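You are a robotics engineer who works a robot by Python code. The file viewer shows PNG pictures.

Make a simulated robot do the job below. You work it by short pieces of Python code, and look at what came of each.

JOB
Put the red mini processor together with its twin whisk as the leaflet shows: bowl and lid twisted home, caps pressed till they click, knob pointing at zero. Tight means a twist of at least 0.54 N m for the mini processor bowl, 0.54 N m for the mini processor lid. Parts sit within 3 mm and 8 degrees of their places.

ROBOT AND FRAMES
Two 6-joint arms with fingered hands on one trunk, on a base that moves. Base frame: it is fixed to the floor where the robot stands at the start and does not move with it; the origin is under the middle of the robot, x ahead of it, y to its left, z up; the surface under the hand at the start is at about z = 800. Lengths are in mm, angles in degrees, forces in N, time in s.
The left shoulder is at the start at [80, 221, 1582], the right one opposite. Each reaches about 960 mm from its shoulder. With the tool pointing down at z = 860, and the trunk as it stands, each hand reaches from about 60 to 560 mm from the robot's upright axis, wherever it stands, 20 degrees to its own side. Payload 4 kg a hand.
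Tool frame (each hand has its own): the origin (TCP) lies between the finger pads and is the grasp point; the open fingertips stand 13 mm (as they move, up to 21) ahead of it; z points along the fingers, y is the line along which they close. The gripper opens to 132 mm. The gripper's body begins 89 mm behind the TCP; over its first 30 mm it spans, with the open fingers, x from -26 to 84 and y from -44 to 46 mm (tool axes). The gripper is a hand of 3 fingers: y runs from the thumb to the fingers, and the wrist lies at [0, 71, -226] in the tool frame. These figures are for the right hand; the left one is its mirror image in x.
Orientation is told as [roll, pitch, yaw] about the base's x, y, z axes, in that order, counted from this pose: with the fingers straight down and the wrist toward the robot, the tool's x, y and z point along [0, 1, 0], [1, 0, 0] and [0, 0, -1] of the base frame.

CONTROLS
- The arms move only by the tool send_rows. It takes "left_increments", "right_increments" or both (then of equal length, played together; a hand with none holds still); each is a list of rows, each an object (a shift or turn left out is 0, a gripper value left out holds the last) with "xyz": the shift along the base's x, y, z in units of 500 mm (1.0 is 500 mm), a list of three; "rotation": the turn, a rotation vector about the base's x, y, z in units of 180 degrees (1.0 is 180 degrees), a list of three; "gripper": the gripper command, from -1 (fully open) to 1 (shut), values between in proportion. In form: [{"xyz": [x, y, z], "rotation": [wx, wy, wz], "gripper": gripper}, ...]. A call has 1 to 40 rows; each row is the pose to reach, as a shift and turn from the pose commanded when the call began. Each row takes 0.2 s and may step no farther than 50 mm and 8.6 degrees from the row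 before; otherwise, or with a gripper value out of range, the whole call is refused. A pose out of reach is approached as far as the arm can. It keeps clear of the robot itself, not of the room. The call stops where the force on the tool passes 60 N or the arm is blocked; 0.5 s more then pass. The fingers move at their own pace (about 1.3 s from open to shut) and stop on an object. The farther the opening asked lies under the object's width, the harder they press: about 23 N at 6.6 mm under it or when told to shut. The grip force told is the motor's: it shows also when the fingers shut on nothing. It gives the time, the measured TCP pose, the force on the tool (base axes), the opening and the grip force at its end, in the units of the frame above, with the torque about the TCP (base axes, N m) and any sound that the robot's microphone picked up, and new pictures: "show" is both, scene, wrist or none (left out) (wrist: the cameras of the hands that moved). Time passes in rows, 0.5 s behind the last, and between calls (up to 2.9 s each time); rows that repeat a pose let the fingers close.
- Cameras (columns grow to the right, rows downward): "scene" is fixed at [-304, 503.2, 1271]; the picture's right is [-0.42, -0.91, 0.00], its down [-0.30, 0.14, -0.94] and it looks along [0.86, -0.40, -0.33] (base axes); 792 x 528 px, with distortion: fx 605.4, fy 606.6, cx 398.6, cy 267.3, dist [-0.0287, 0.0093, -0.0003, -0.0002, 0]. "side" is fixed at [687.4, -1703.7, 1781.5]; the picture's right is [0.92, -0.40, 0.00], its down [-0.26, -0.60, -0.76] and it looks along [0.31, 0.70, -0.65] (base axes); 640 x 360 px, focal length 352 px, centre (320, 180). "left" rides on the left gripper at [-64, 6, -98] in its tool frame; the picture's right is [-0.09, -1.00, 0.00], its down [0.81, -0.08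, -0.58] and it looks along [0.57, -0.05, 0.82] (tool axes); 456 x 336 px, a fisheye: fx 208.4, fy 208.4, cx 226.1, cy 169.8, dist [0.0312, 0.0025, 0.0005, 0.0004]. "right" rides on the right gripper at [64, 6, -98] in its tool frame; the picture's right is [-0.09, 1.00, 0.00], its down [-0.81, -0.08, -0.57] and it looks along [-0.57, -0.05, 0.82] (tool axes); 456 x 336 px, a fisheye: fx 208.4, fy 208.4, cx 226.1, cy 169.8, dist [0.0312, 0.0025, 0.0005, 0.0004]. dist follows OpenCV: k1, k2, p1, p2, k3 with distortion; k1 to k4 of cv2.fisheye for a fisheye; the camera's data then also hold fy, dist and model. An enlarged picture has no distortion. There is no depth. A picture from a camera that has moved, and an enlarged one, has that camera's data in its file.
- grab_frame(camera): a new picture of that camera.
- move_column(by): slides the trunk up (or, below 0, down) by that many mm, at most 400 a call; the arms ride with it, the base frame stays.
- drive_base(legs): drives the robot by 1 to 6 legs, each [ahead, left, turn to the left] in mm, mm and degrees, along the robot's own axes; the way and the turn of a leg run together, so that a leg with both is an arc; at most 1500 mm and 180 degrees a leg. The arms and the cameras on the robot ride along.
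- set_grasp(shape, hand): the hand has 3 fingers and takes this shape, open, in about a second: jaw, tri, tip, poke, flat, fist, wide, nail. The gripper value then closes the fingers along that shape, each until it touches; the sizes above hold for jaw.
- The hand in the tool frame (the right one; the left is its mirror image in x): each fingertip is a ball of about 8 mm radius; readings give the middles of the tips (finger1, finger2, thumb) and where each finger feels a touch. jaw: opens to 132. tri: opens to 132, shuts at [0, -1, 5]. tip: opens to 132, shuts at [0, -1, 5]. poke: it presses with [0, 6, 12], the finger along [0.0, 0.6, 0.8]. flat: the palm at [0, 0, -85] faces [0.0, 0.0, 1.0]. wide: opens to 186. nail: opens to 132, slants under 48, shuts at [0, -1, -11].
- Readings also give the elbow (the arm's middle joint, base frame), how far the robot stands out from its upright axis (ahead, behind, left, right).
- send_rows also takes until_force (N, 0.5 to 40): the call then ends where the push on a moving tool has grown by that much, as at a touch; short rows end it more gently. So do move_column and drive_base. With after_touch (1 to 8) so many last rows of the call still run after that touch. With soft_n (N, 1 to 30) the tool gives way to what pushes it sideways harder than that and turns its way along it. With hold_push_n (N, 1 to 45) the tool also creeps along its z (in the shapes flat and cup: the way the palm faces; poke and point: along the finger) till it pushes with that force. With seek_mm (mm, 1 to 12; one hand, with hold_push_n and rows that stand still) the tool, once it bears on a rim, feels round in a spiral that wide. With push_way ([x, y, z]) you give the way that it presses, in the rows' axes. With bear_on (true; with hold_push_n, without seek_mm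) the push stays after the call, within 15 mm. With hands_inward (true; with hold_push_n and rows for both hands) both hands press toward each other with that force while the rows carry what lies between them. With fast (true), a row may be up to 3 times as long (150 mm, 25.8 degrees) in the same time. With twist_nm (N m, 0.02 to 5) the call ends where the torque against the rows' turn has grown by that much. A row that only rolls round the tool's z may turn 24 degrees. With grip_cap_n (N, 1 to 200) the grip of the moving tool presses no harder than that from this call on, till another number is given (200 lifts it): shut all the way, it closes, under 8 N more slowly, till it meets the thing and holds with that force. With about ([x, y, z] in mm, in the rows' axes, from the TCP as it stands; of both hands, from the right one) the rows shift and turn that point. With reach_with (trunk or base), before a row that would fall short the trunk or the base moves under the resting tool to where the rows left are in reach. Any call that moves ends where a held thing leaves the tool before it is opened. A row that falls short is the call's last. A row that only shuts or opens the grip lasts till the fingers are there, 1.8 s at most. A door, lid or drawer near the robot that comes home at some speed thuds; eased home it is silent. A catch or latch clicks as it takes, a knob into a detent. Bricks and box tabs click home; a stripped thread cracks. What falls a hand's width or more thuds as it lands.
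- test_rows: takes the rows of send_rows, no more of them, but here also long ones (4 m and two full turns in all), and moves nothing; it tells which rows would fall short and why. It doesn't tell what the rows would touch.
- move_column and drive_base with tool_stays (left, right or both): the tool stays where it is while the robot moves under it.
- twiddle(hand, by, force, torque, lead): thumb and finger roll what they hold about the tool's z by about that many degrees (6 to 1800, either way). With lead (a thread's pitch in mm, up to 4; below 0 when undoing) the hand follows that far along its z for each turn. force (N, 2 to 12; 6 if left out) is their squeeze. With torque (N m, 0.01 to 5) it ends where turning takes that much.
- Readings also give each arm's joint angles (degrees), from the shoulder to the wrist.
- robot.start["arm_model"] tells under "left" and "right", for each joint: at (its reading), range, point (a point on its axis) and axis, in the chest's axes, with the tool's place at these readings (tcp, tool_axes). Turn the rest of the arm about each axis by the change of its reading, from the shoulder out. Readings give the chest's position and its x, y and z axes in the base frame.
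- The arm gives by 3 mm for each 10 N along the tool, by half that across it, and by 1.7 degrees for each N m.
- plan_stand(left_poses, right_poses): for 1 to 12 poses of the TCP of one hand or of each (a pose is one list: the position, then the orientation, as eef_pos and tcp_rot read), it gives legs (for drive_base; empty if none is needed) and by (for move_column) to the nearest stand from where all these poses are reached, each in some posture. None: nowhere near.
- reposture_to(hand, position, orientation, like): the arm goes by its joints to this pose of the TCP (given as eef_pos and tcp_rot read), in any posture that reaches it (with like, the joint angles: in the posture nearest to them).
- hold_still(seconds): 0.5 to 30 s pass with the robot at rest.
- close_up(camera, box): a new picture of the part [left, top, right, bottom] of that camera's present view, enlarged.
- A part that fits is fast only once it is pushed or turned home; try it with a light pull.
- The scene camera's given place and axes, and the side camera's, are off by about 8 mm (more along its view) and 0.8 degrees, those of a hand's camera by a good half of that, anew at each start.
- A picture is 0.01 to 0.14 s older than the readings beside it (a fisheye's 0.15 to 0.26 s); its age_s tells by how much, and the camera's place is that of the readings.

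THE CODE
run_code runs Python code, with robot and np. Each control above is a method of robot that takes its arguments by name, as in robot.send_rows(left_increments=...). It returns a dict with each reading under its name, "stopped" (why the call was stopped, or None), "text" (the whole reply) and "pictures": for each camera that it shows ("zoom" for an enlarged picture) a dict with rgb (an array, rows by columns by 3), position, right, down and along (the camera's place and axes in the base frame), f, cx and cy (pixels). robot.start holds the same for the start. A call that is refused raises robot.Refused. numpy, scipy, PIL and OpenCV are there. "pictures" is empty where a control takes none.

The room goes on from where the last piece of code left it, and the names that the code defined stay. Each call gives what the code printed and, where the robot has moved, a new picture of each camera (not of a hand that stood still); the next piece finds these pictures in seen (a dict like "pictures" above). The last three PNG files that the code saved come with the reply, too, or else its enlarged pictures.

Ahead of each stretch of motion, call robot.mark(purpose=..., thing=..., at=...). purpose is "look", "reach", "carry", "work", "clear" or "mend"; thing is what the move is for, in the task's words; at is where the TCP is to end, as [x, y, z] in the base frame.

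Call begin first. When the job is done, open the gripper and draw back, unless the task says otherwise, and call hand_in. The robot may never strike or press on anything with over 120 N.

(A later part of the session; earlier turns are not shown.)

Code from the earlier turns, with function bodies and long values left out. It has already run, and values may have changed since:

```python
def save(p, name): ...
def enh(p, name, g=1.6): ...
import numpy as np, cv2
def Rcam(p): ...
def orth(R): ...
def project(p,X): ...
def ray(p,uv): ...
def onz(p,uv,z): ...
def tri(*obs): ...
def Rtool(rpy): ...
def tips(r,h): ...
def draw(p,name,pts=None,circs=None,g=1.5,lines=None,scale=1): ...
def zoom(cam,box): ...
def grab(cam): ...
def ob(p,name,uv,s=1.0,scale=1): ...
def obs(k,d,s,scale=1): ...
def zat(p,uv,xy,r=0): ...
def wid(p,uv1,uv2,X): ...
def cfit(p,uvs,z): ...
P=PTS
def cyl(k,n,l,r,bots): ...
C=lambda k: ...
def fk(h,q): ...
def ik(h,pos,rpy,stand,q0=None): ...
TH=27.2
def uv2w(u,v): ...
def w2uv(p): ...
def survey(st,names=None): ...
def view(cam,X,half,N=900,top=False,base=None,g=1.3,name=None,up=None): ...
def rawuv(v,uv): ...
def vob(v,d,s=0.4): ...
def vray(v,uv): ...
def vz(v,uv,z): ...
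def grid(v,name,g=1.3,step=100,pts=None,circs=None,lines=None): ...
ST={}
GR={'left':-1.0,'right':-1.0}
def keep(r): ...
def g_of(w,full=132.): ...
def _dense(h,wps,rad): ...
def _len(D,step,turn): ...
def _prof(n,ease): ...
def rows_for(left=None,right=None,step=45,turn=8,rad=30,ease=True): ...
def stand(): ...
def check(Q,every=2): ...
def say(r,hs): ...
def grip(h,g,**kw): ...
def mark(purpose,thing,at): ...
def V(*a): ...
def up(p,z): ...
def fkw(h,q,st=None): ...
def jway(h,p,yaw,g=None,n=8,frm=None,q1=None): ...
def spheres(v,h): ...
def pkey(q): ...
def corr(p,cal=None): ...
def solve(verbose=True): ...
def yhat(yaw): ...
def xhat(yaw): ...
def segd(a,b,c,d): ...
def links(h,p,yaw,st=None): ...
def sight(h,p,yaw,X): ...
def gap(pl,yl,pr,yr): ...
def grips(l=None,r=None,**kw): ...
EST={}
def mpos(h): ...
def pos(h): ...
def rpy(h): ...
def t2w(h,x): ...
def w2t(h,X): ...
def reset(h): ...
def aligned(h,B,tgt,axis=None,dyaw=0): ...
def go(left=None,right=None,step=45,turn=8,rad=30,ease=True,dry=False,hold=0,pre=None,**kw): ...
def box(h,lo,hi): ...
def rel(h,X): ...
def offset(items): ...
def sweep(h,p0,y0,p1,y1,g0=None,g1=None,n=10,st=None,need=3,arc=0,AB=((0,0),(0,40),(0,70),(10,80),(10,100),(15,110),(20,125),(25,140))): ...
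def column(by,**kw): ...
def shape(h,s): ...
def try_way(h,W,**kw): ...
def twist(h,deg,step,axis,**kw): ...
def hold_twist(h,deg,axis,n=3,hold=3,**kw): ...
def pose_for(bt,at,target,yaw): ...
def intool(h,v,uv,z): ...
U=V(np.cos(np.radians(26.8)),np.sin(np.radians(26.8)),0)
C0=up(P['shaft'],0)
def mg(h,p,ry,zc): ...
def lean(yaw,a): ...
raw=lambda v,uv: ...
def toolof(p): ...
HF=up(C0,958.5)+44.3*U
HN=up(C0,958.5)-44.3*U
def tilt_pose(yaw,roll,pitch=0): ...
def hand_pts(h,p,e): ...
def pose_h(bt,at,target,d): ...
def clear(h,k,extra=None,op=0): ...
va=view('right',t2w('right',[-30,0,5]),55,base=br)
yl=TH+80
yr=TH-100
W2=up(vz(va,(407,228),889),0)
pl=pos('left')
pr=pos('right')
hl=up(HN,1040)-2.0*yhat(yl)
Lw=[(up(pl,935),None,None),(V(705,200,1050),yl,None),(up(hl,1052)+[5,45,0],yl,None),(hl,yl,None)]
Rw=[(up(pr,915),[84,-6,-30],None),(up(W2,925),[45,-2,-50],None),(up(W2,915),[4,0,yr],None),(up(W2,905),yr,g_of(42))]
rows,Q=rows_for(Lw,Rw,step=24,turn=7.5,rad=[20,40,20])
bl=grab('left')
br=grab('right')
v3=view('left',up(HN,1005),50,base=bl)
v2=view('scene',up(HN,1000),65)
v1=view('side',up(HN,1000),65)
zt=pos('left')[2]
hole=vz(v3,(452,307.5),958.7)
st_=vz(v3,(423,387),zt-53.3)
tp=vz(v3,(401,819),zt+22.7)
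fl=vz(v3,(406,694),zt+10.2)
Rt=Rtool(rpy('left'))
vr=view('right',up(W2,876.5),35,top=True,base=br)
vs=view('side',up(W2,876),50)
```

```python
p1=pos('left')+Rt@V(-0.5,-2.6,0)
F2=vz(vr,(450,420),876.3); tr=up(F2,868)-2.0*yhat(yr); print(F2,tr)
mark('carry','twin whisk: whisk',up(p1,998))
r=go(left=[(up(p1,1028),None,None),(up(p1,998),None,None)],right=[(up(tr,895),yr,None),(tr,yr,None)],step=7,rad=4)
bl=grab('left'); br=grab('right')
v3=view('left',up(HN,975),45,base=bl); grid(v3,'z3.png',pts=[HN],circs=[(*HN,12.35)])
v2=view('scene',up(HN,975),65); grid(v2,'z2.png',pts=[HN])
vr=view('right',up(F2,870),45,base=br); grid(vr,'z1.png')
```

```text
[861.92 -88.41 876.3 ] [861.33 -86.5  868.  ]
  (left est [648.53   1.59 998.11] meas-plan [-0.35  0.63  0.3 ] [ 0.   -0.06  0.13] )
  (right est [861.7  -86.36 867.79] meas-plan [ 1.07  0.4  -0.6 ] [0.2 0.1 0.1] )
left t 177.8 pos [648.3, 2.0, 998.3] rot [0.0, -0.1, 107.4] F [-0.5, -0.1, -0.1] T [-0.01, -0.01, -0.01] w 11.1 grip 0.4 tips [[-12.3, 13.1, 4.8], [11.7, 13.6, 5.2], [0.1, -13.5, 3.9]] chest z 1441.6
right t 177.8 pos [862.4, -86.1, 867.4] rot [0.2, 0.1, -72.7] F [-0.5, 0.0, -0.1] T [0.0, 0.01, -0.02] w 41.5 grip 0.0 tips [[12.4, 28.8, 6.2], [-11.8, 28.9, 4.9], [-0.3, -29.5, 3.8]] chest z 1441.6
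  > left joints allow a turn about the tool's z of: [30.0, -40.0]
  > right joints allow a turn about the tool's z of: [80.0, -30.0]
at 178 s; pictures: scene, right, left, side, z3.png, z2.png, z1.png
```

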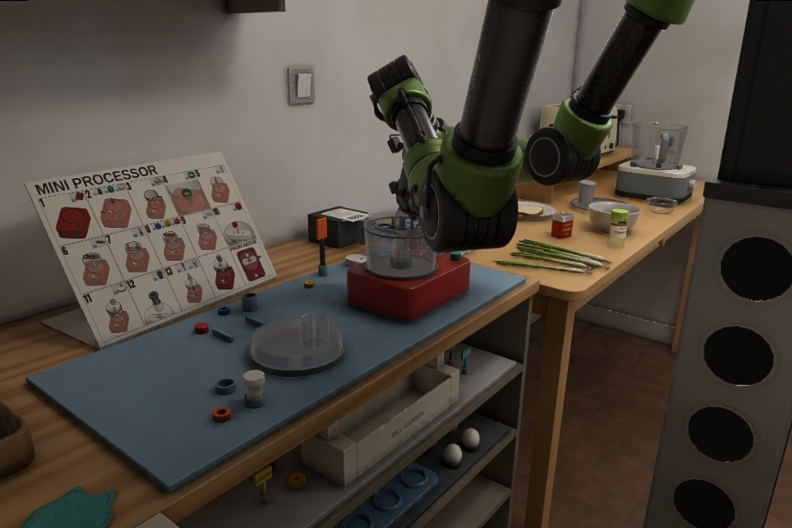

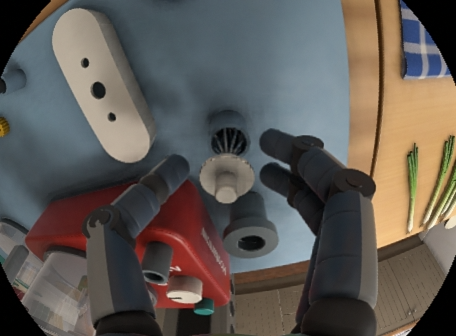

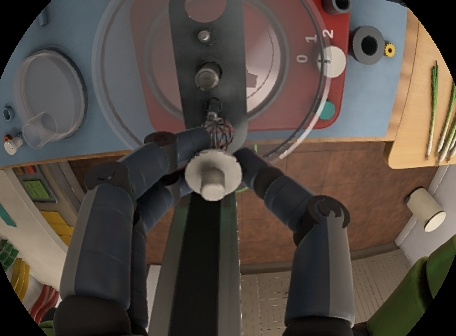

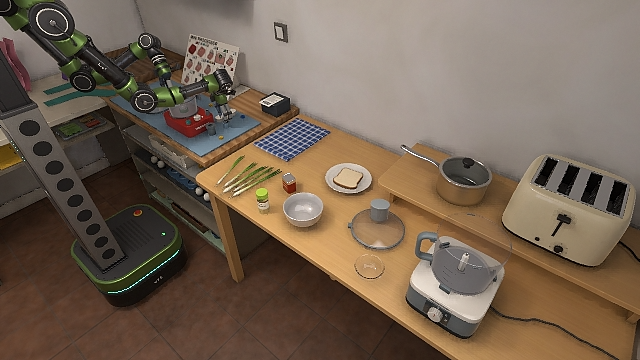

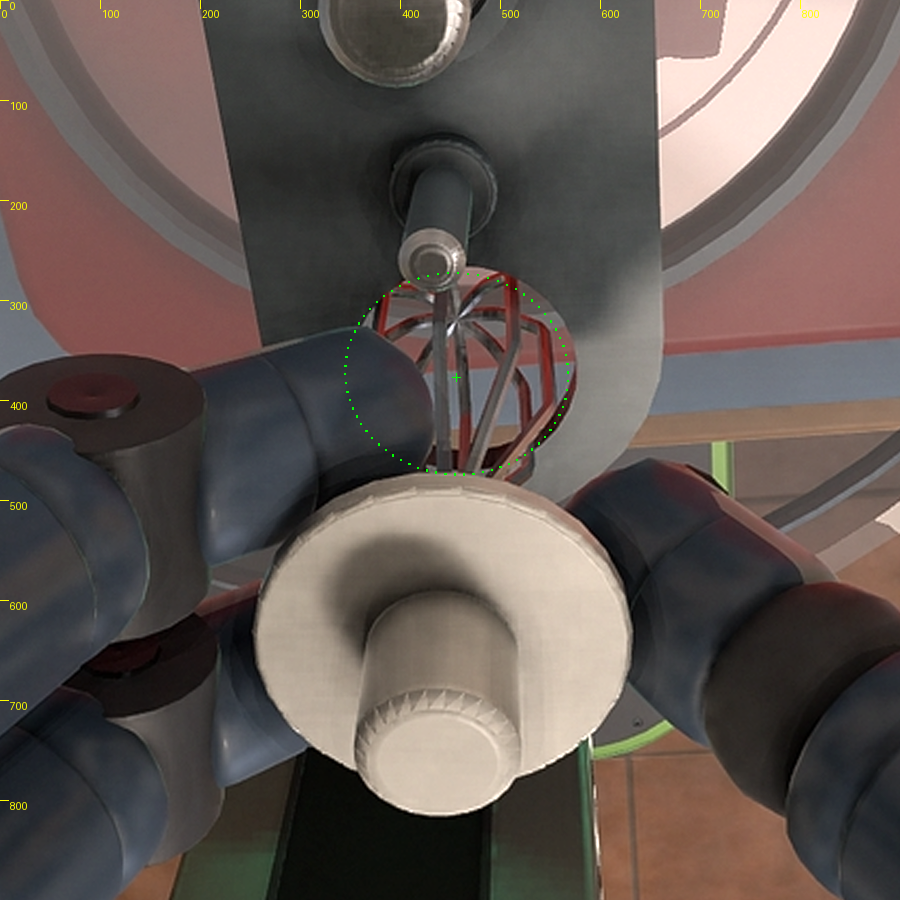

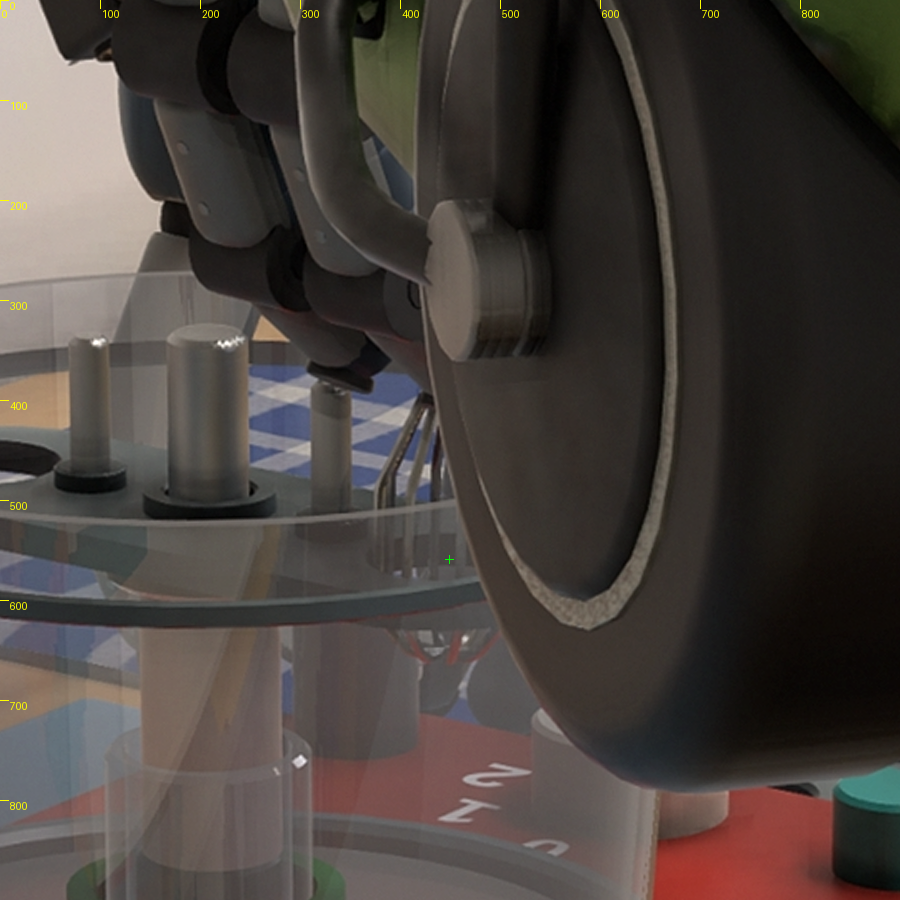

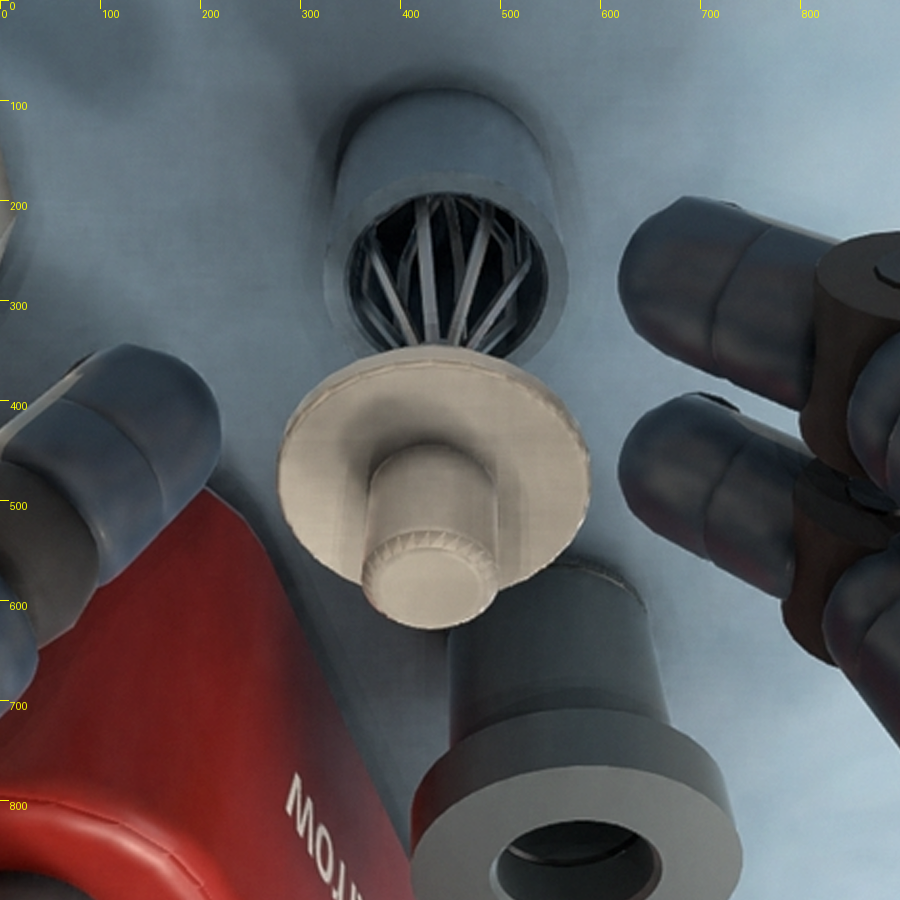

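```python
p0=pos('left'); dy=Rt@V(0,1,0)
steps=[(1.2,-0.5,16.5),(2.5,-2.5,21),(2.5,-7,21),(2.5,-11.5,21),(2.5,-16,21),(2.5,-20,21)]
Lr=[dict(xyz=((dy*a+[0,0,b])/500).tolist(),gripper=g_of(w)) for a,b,w in steps]
Rr=[dict(gripper=g_of(w)) for w in(34,28,23,17,12,12)]
mark('carry','twin whisk: whisk',up(p0,978))
r=keep(robot.send_rows(left_increments=Lr,right_increments=Rr,until_force=3)); say(r,['left','right'])
GR['left']=g_of(21); GR['right']=g_of(12)
if r['stopped']: reset('left')
else: EST['left']=p0+dy*2.5+[0,0,-20]
bl=grab('left'); br=grab('right')
v3=view('left',up(HN,970),45,base=bl); grid(v3,'z3.png',pts=[HN],circs=[(*HN,12.35)])
v2=view('scene',up(HN,975),65); grid(v2,'z2.png',pts=[HN])
vr=view('right',up(F2,870),45,base=br); grid(vr,'z1.png')
```

```text
left t 179.6 pos [648.1, 3.2, 978.0] rot [0.0, -0.2, 107.4] F [0.2, 0.3, -1.5] T [0.0, 0.01, 0.01] w 20.9 grip 0.0 tips [[-11.8, 18.7, 5.2], [11.7, 19.3, 5.3], [0.0, -19.3, 3.7]] chest z 1441.6
right t 179.6 pos [862.4, -86.1, 867.4] rot [0.2, 0.1, -72.7] F [0.1, -0.3, -0.3] T [0.02, -0.03, -0.03] w 13.3 grip 5.5 tips [[12.2, 11.9, 4.0], [-12.0, 13.3, 4.7], [-0.2, -11.9, 2.6]] chest z 1441.6
  > left joints allow a turn about the tool's z of: [30.0, -50.0]
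  > right joints allow a turn about the tool's z of: [80.0, -30.0]
at 180 s; pictures: scene, right, left, side, z3.png, z2.png, z1.png
```

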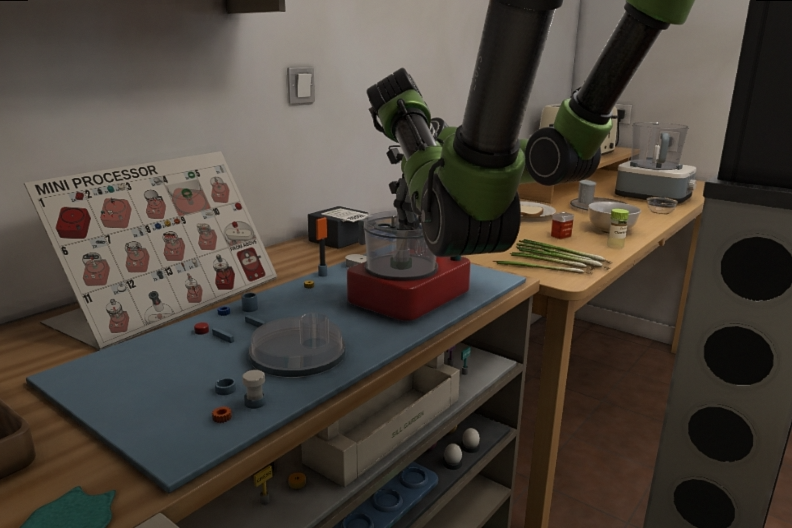

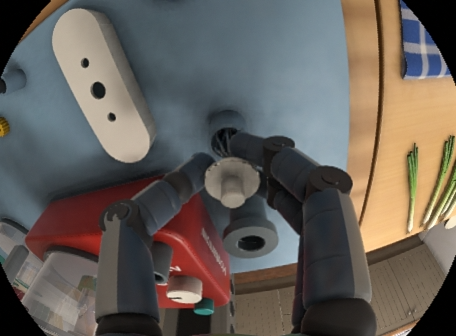

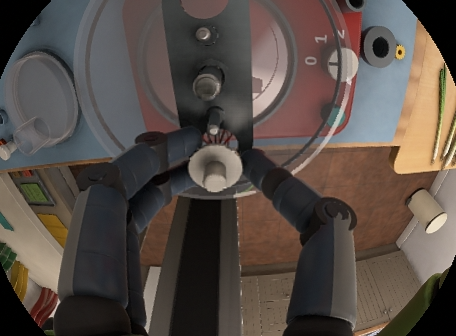

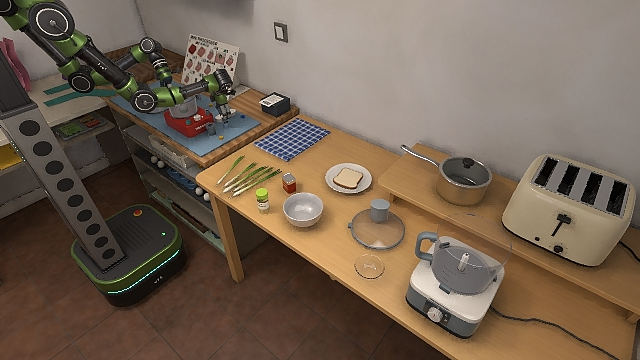

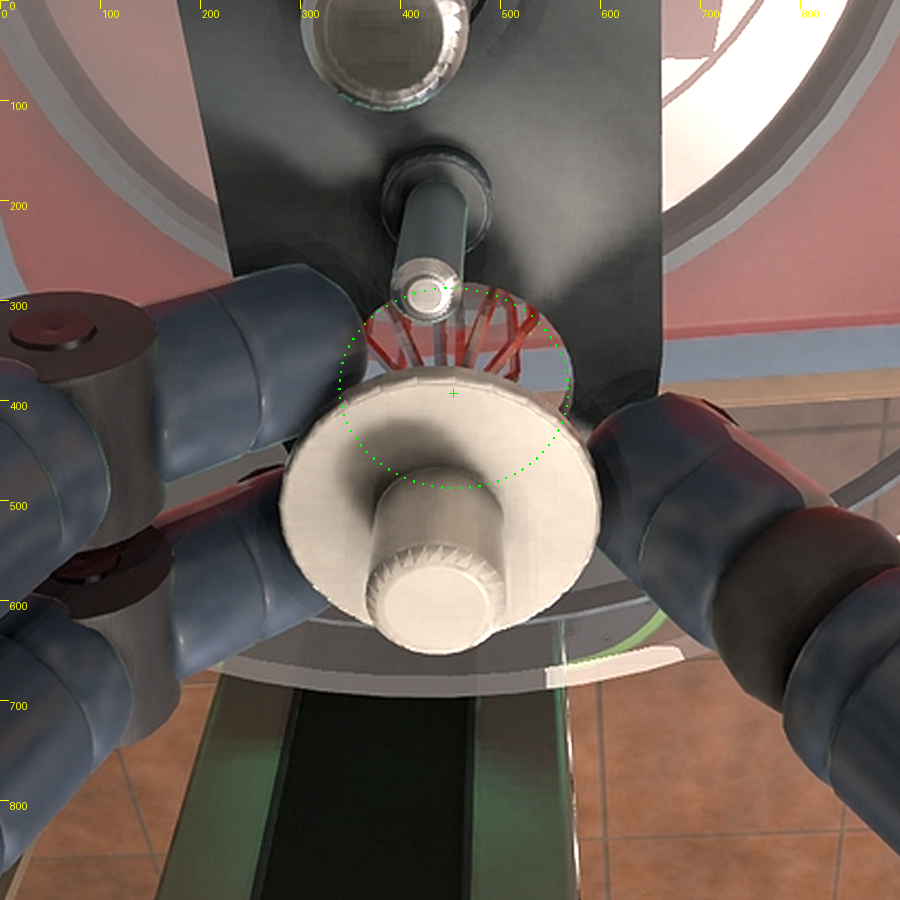

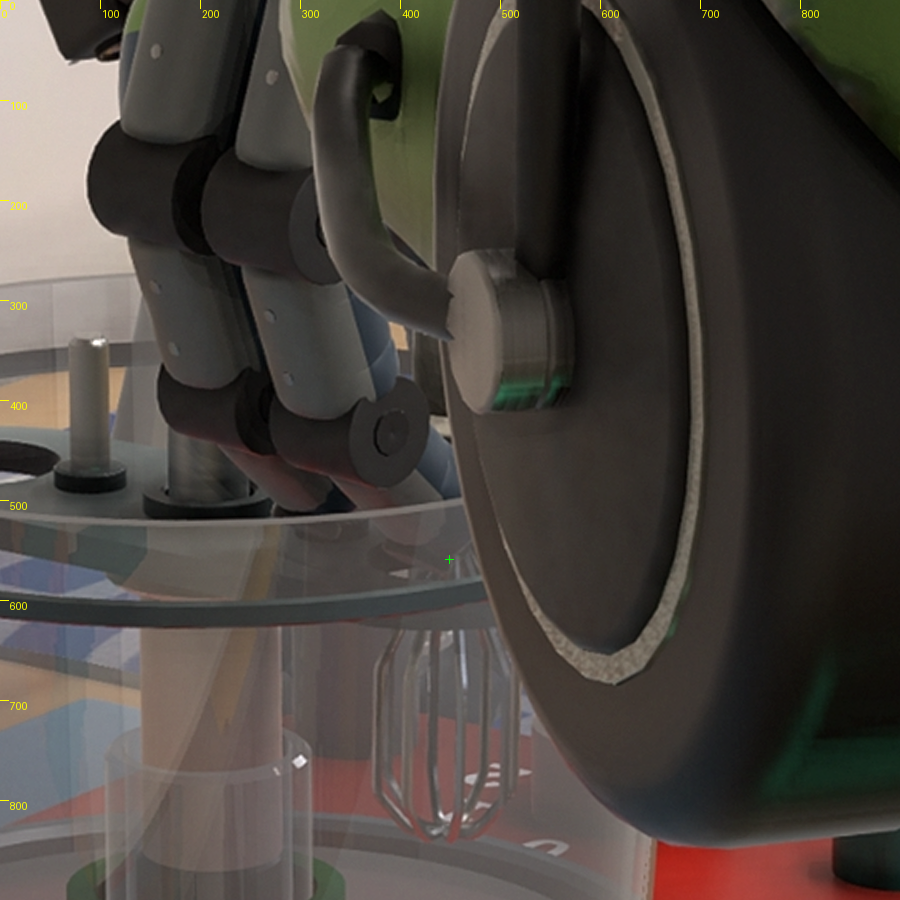

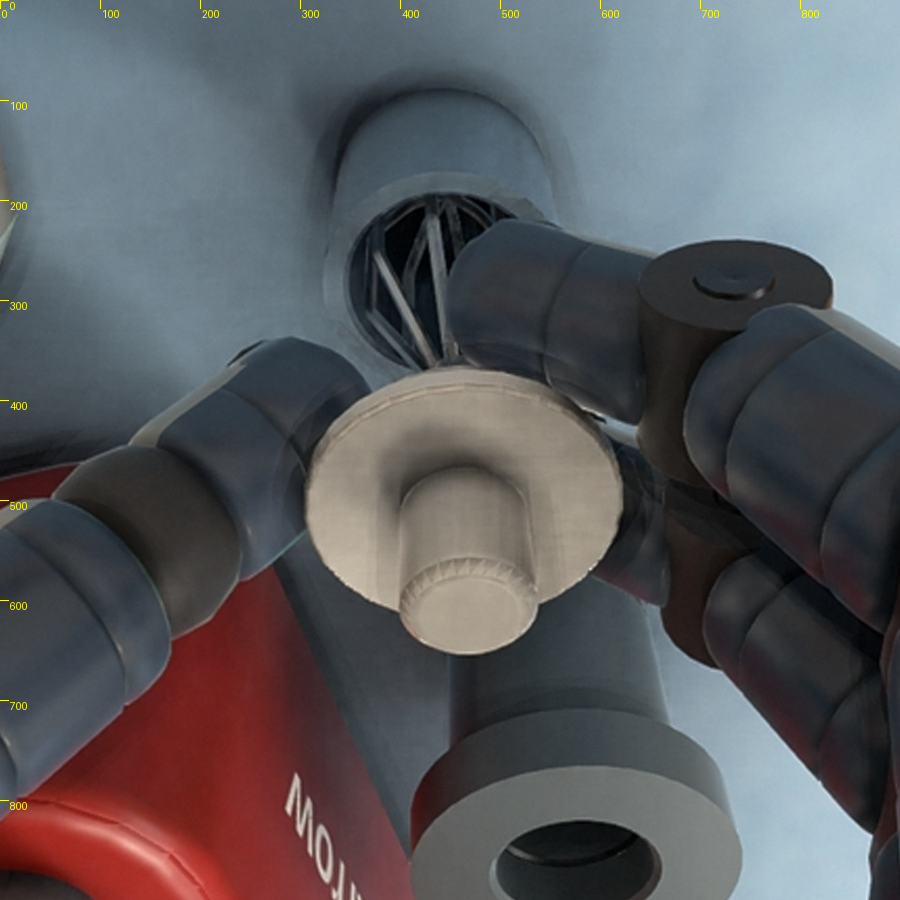

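```python
zs=zat(v2['raw'],rawuv(v2,(448,831))[0],HN); print('star z',zs,'flange top',zs+64)
def cen(v,uvs,z): 
    X=onz(corr(v['raw']),rawuv(v,uvs),z)[:,:2]; A=np.c_[2*X,np.ones(len(X))]; s=np.linalg.lstsq(A,(X**2).sum(1),rcond=None)[0]
    return V(s[0],s[1],z),round(float(np.sqrt(s[2]+s[0]**2+s[1]**2)),2)
for z in(zs+63,zs+64,zs+65): print(cen(v3,[(281,510),(599,510),(440,378),(365,622),(505,630),(320,422),(560,424)],z))
print('hole',cen(v3,[(574,385),(465,283),(372,318),(540,308),(565,425)],958.7), 'pin base',vz(v3,(437,198),961.5), up(C0,0)-22.5*U)
print('stub top',vz(v3,(436,609),zs+76), 'TCP',pos('left'))
print(offset([(v2,(448,831),(448,559),0.3,HN),(v3,(440,507),(459,388),0.3,HN)]))
```

```text
star z 917.0 flange top 981.0
(array([645.66,   5.67, 980.  ]), 14.87)
(array([646.33,   5.88, 981.  ]), 14.71)
(array([647.01,   6.09, 982.  ]), 14.55)
hole (array([648.3 ,   5.24, 958.7 ]), 12.2) pin base [668.08  15.39 961.5 ] [666.54  15.5    0.  ]
stub top [645.49   5.36 993.  ] TCP [647.78   3.98 978.11]
shift [ 1.31 -0.69] residuals [ 0. -0.]
[ 1.31 -0.69  0.  ]
at 180 s; pictures: none, as the robot has not moved
```

```python
p0=pos('left'); sh=Rt@V(-1.1,-0.4,0)
Lr=[dict(xyz=((sh*f+[0,0,b])/500).tolist(),gripper=g_of(w)) for f,b,w in((1,0,21),(1,-0.5,21),(1,-0.5,25),(1,-0.5,29),(1,-0.5,33),(1,-0.5,33))]
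mark('carry','twin whisk: whisk',p0+sh)
r=keep(robot.send_rows(left_increments=Lr)); say(r,['left']); GR['left']=g_of(33); EST['left']=p0+sh+[0,0,-0.5]
bl=grab('left')
v3=view('left',up(HN,965),45,base=bl); grid(v3,'z3.png',pts=[HN,up(HN,973.7)],circs=[(*HN[:2],961.7,14.85)])
v2=view('scene',up(HN,950),65); grid(v2,'z2.png',pts=[HN,up(HN,897.7)])
```

```text
left t 181.7 pos [649.5, 4.0, 978.4] rot [0.0, -0.2, 107.4] F [0.2, 0.5, 0.1] T [0.0, 0.03, 0.02] w 32.3 grip 0.1 tips [[-12.0, 24.2, 5.0], [12.1, 23.1, 5.9], [-1.0, -25.3, 4.4]] chest z 1441.6
  > left_mean force: [-0.14, -0.12, -0.19]
  > right_mean force: [0.14, -0.02, 0.25]
  > left joints allow a turn about the tool's z of: [30.0, -50.0]
at 182 s; pictures: scene, left, side, z3.png, z2.png
```

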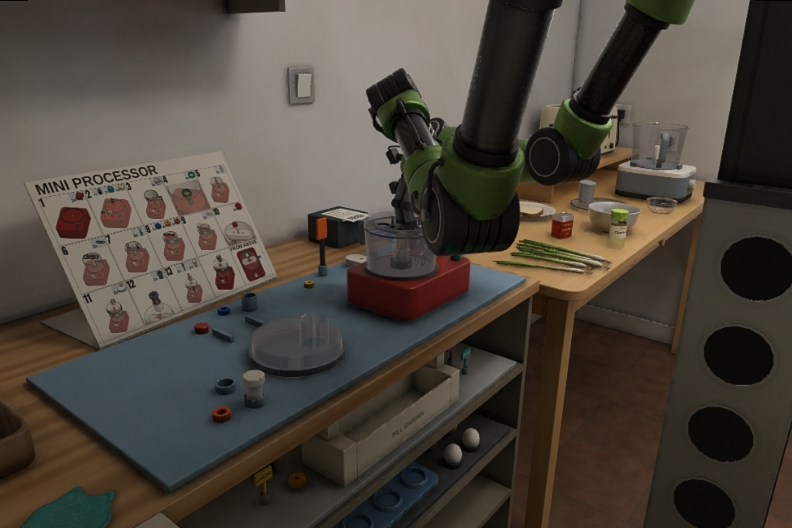

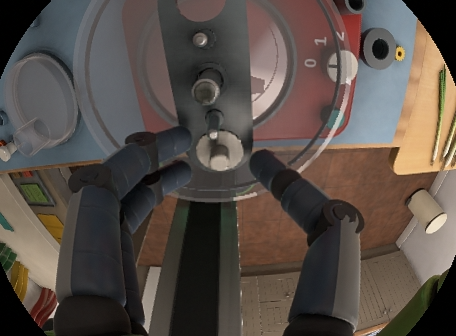

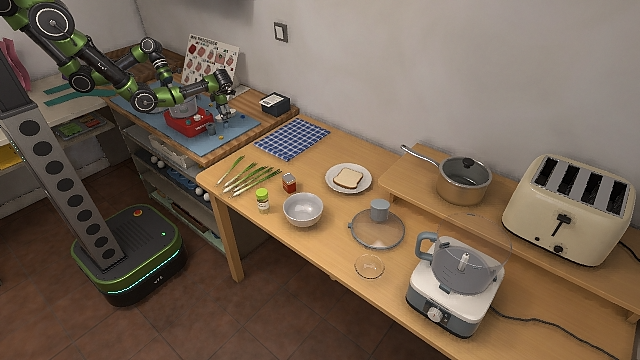

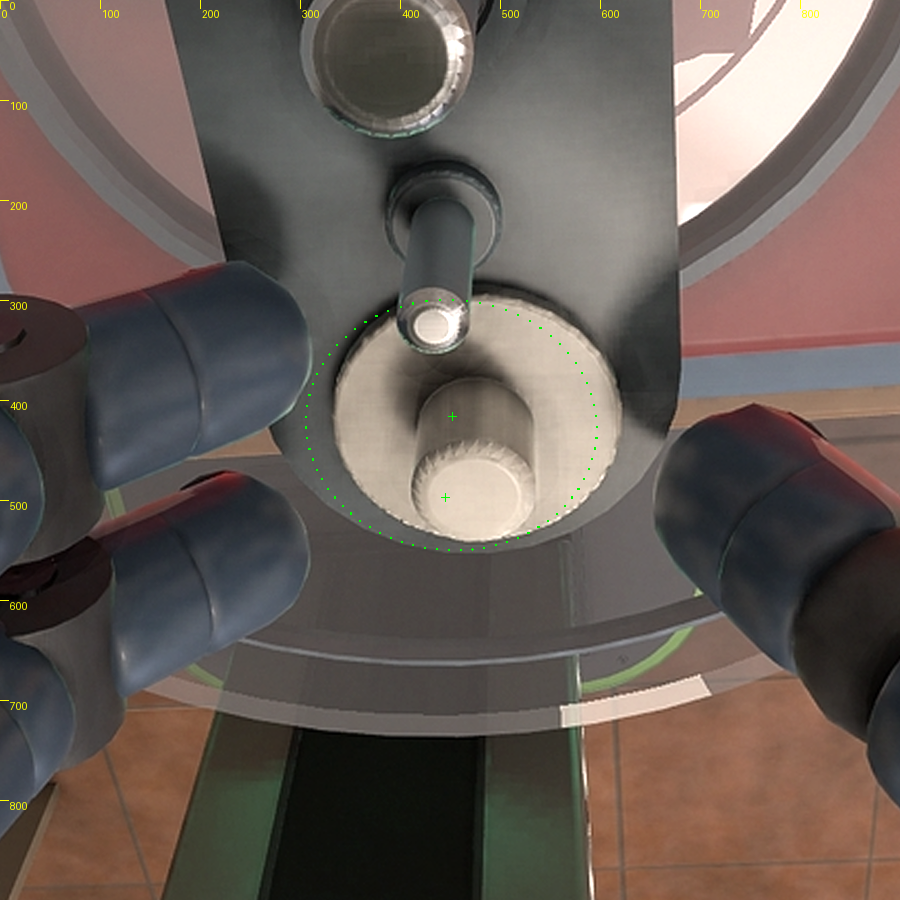

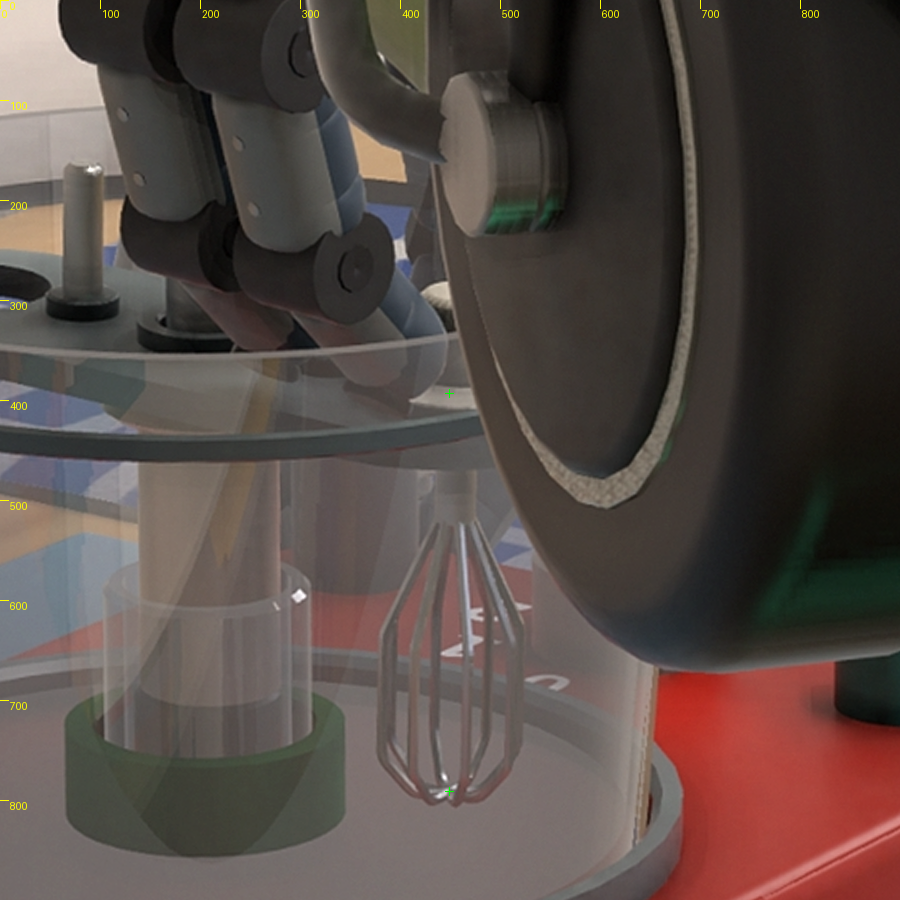

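```python
pl=pos('left'); pr=pos('right'); yr=TH-104; yb1=TH+128
hr=up(HF,1040)-4.6*yhat(yr)
B1=up(P['blue1'],852)
Lw=[(up(pl,1010),None,None),(V(690,150,1005),TH+105,g_of(34)),(up(B1,900)+[-15,-10,0],yb1,g_of(34)),(B1,yb1,g_of(34))]
Rw=[(up(pr,915),TH-104,None),(V(832,-58,1045),TH-113,None),(up(hr,1052)+[28,-28,0],TH-108,None),(hr,yr,None)]
rows,Q=rows_for(Lw,Rw,step=24,turn=7.5,rad=[18,40,20])
for a,k in zip(Q['left'],Q['right']): print(np.round(a[:3]),np.round(k[:6]),round(np.hypot(*(k[:2]-C0[:2]))),gap(a[:3],a[5],k[:3],k[5]),clear('right',k,[[0,4,55],[11,4,48],[-11,4,48],[0,15,48],[0,-7,48]]))
go(left=Lw,right=Rw,step=24,turn=7.5,rad=[18,40,20],dry=True)
```

```text
[649.   4. 990.] [862. -86. 877.   0.   0. -74.] 208 97 {'spat': 137, 'handle': 114, 'bowl': 83, 'base': 25, 'holder': 36, 'sleeve': 38}
[ 652.   14. 1009.] [862. -86. 894.   0.   0. -75.] 208 105 {'spat': 136, 'handle': 114, 'bowl': 83, 'base': 32, 'holder': 39, 'sleeve': 42}
[ 658.   36. 1009.] [861. -86. 910.   0.   0. -76.] 207 126 {'spat': 136, 'handle': 113, 'bowl': 84, 'base': 39, 'holder': 41, 'sleeve': 49}
[ 664.   58. 1008.] [859. -84. 927.   0.   0. -78.] 204 146 {'spat': 137, 'handle': 111, 'bowl': 84, 'base': 46, 'holder': 46, 'sleeve': 50}
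[ 670.   80. 1007.] [855. -80. 943.   0.   0. -79.] 199 157 {'spat': 138, 'handle': 109, 'bowl': 81, 'base': 43, 'holder': 50, 'sleeve': 56}
[ 677.  102. 1007.] [852. -77. 958.   0.   0. -80.] 194 159 {'spat': 142, 'handle': 109, 'bowl': 78, 'base': 46, 'holder': 49, 'sleeve': 66}
[ 683.  125. 1005.] [848. -73. 974.   0.   0. -81.] 189 164 {'spat': 147, 'handle': 113, 'bowl': 79, 'base': 54, 'holder': 48, 'sleeve': 78}
[ 689.  146. 1001.] [844. -70. 990.   0.   0. -82.] 185 170 {'spat': 151, 'handle': 116, 'bowl': 79, 'base': 63, 'holder': 53, 'sleeve': 90}
[695. 167. 994.] [ 841.  -66. 1006.    0.    0.  -83.] 180 180 {'spat': 156, 'handle': 118, 'bowl': 79, 'base': 75, 'holder': 62, 'sleeve': 103}
[702. 187. 985.] [ 836.  -62. 1021.    0.    0.  -84.] 173 190 {'spat': 162, 'handle': 121, 'bowl': 81, 'base': 88, 'holder': 71, 'sleeve': 116}
[708. 207. 974.] [ 829.  -54. 1034.    0.    0.  -85.] 163 198 {'spat': 166, 'handle': 122, 'bowl': 79, 'base': 98, 'holder': 79, 'sleeve': 129}
[714. 226. 963.] [ 819.  -44. 1043.    0.    0.  -85.] 149 205 {'spat': 168, 'handle': 114, 'bowl': 68, 'base': 106, 'holder': 84, 'sleeve': 138}
[720. 246. 953.] [ 807.  -33. 1047.    0.    0.  -84.] 134 211 {'spat': 165, 'handle': 101, 'bowl': 54, 'base': 110, 'holder': 87, 'sleeve': 145}
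[726. 265. 942.] [ 796.  -21. 1048.    0.    0.  -83.] 119 216 {'spat': 163, 'handle': 87, 'bowl': 39, 'base': 111, 'holder': 89, 'sleeve': 151}
[732. 285. 932.] [ 784.   -9. 1049.    0.    0.  -83.] 103 221 {'spat': 162, 'handle': 74, 'bowl': 26, 'base': 112, 'holder': 93, 'sleeve': 158}
[738. 305. 921.] [ 772.    3. 1050.    0.    0.  -82.] 89 227 {'spat': 162, 'handle': 63, 'bowl': 17, 'base': 113, 'holder': 99, 'sleeve': 165}
[744. 324. 910.] [ 761.   14. 1051.    0.    0.  -81.] 75 233 {'spat': 163, 'handle': 54, 'bowl': 10, 'base': 114, 'holder': 107, 'sleeve': 173}
[751. 341. 896.] [ 749.   26. 1049.    0.    0.  -80.] 62 238 {'spat': 165, 'handle': 46, 'bowl': 8, 'base': 112, 'holder': 114, 'sleeve': 181}
[758. 348. 876.] [ 738.   38. 1045.    0.    0.  -79.] 52 226 {'spat': 168, 'handle': 39, 'bowl': 4, 'base': 108, 'holder': 121, 'sleeve': 187}
[763. 352. 860.] [ 729.   46. 1042.    0.    0.  -77.] 47 216 {'spat': 170, 'handle': 37, 'bowl': 1, 'base': 105, 'holder': 126, 'sleeve': 192}
[765. 353. 852.] [ 725.   50. 1040.    0.    0.  -77.] 46 211 {'spat': 171, 'handle': 37, 'bowl': 0, 'base': 103, 'holder': 129, 'sleeve': 195}
left rows 21 joint margins [19, 18, 20, 22, 25, 29, 33, 38, 44, 50, 41, 41] end q [ -3.  37.   0.  43.  35. -58. 118.]
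right rows 21 joint margins [18, 15, 13, 11, 8, 7, 6, 6, 7, 8, 8, 8] end q [  -5.   17.    0.  109.   39. -107.  127.]
every row is in reach
left
at 182 s; pictures: scene, side
```

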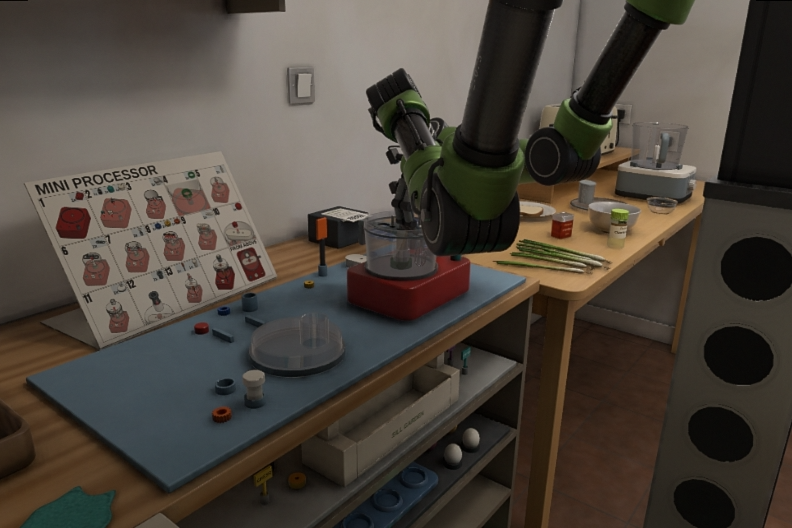

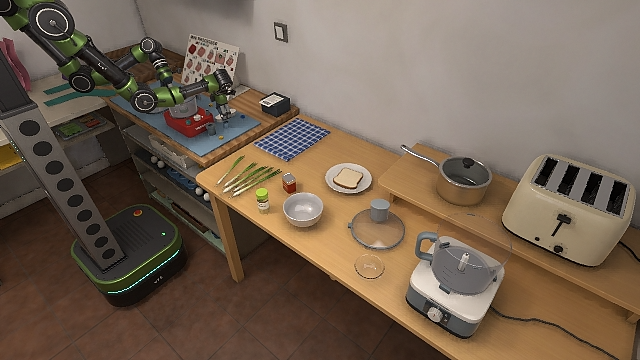

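```python
mark('carry','twin whisk: whisk',hr)
r=go(left=Lw,right=Rw,step=24,turn=7.5,rad=[18,40,20],hold=2)
bl=grab('left'); br=grab('right')
v3=view('right',up(HF,1005),50,base=br); grid(v3,'z3.png',pts=[HF],circs=[(*HF,12.35)])
v2=view('scene',up(HF,1000),75); grid(v2,'z2.png',pts=[HF,HN])
v1=view('side',up(HF,1000),75); grid(v1,'z1.png',pts=[HF,HN])
```

```text
(left est [764.95 353.11 852.25] meas-plan [-1.   -0.17  0.7 ] [-0.1 -0.1 -0.1] )
  (right est [ 725.04   49.78 1039.89] meas-plan [-0.21 -0.89 -0.3 ] [ 0.  -0.2  0.1] )
left t 187.4 pos [764.3, 353.0, 852.7] rot [-0.1, -0.1, 155.1] F [0.5, -0.3, -0.2] T [-0.01, 0.02, 0.0] w 33.5 grip 0.1 tips [[-12.1, 24.7, 4.7], [12.1, 23.1, 5.9], [0.6, -25.9, 3.9]] chest z 1442.4
right t 187.4 pos [724.9, 49.2, 1039.7] rot [0.0, -0.2, -76.7] F [0.2, -0.2, 0.5] T [0.0, -0.02, -0.01] w 11.4 grip 0.9 tips [[12.3, 12.9, 5.7], [-12.1, 13.8, 5.7], [0.2, -14.3, 3.9]] chest z 1442.4
  > left_mean force: [-0.03, 0.4, -0.1]
  > right_mean force: [0.16, -0.06, -0.14]
  > left joints allow a turn about the tool's z of: [30.0, -40.0]
  > right joints allow a turn about the tool's z of: [50.0, -10.0]
at 187 s; pictures: scene, right, left, side, z3.png, z2.png, z1.png
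```

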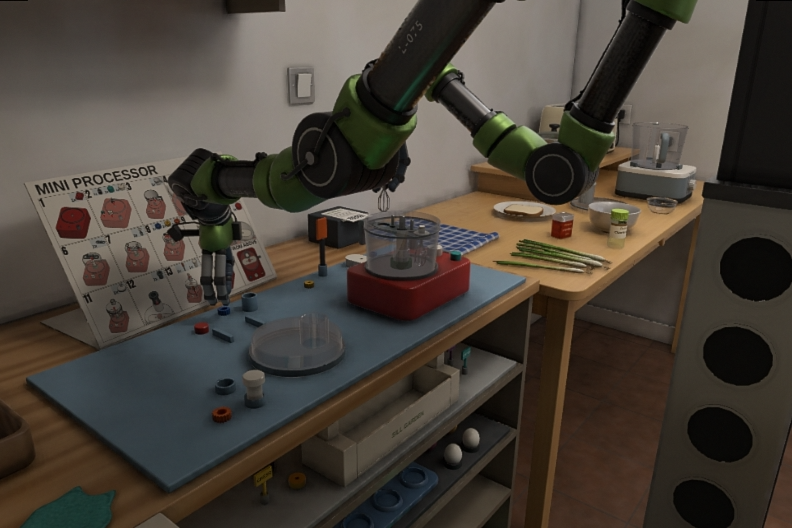

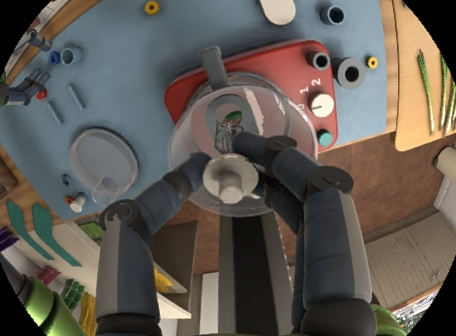

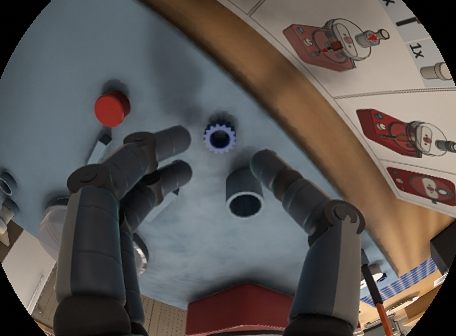

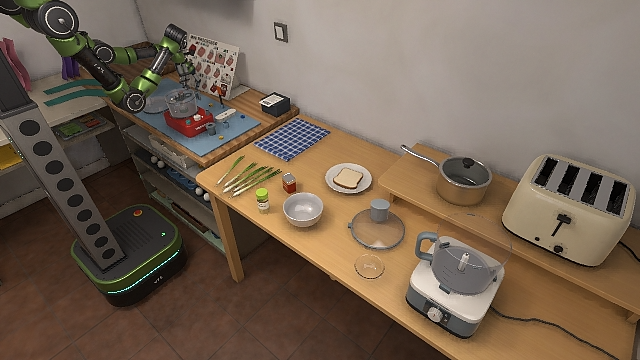

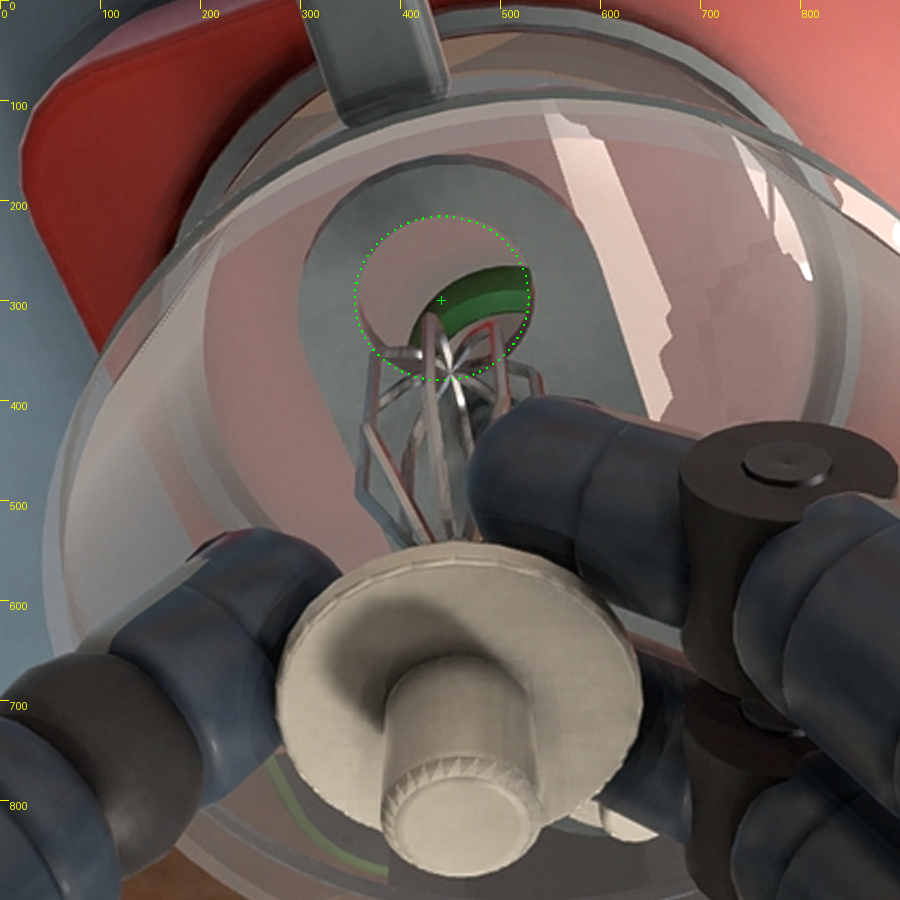

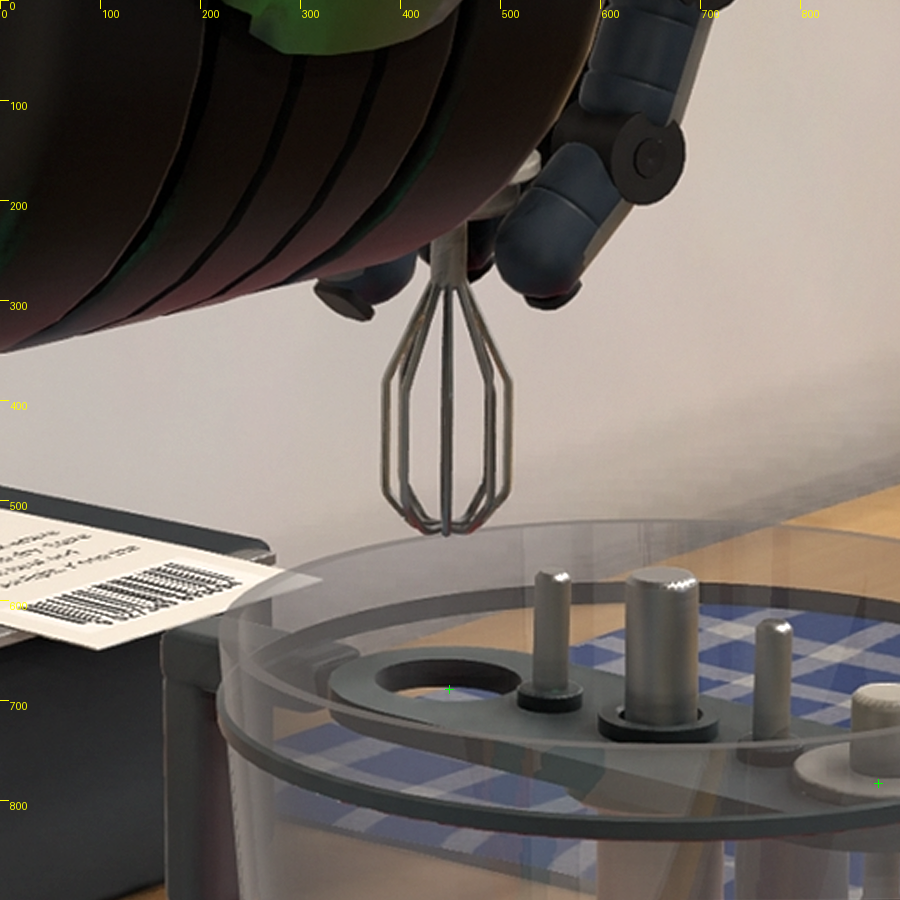

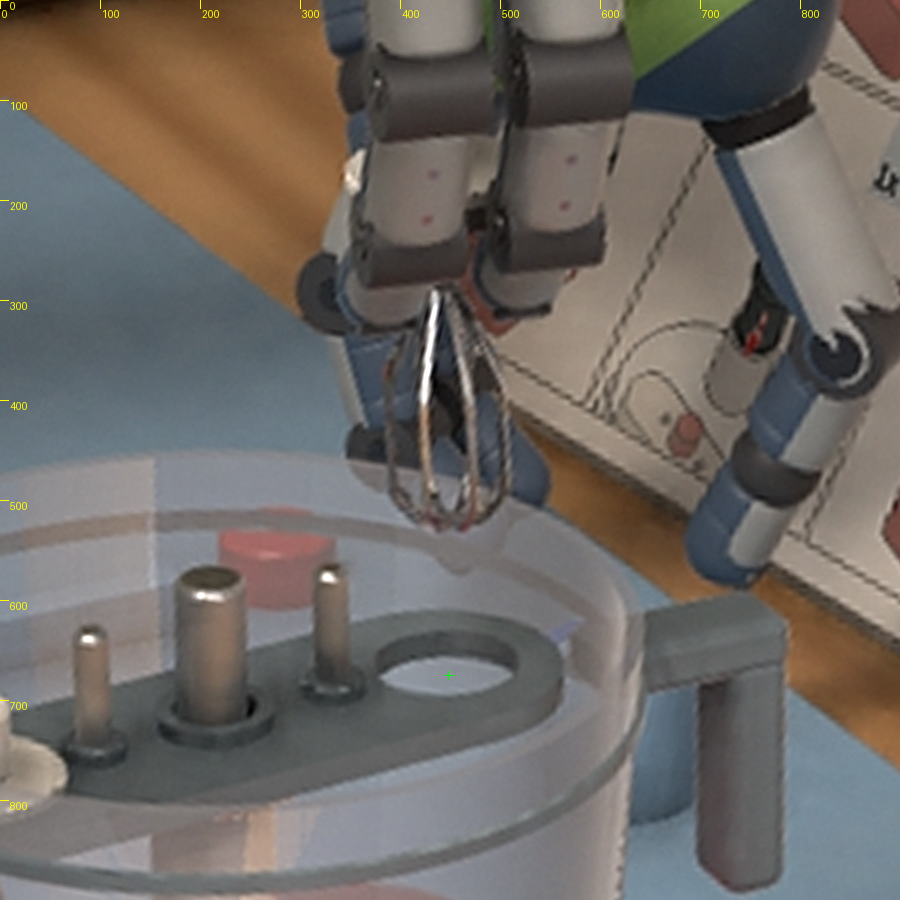

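```python
vb=view('left',up(P['blue1'],822),30,top=True,base=bl); grid(vb,'z1.png',pts=[up(P['blue1'],822)],circs=[(*P['blue1'][:2],822,11.5),(*P['blue1'][:2],822,6.5)])
vc=view('scene',up(P['blue1'],828),35); grid(vc,'z2.png',pts=[up(P['blue1'],822),up(P['blue1'],812),*tips(ST,'left')])
hole,e=tri(vray(v2,(448.5,679)),vray(v1,(447,663))); print(hole,e,vz(v3,(447,299),hole[2]))
print(tri(vray(v2,(446.5,532)),vray(v1,(449,525))),vz(v3,(451,372),986),vz(v3,(459,698),1050))
```

```text
[725.73  46.01 960.51] [0. 0.] [727.27  45.08 960.51]
(array([726.08,  46.21, 985.9 ]), array([0., 0.])) [727.28  45.14 986.  ] [ 726.47   45.94 1050.  ]
at 187 s; pictures: z1.png, z2.png
```

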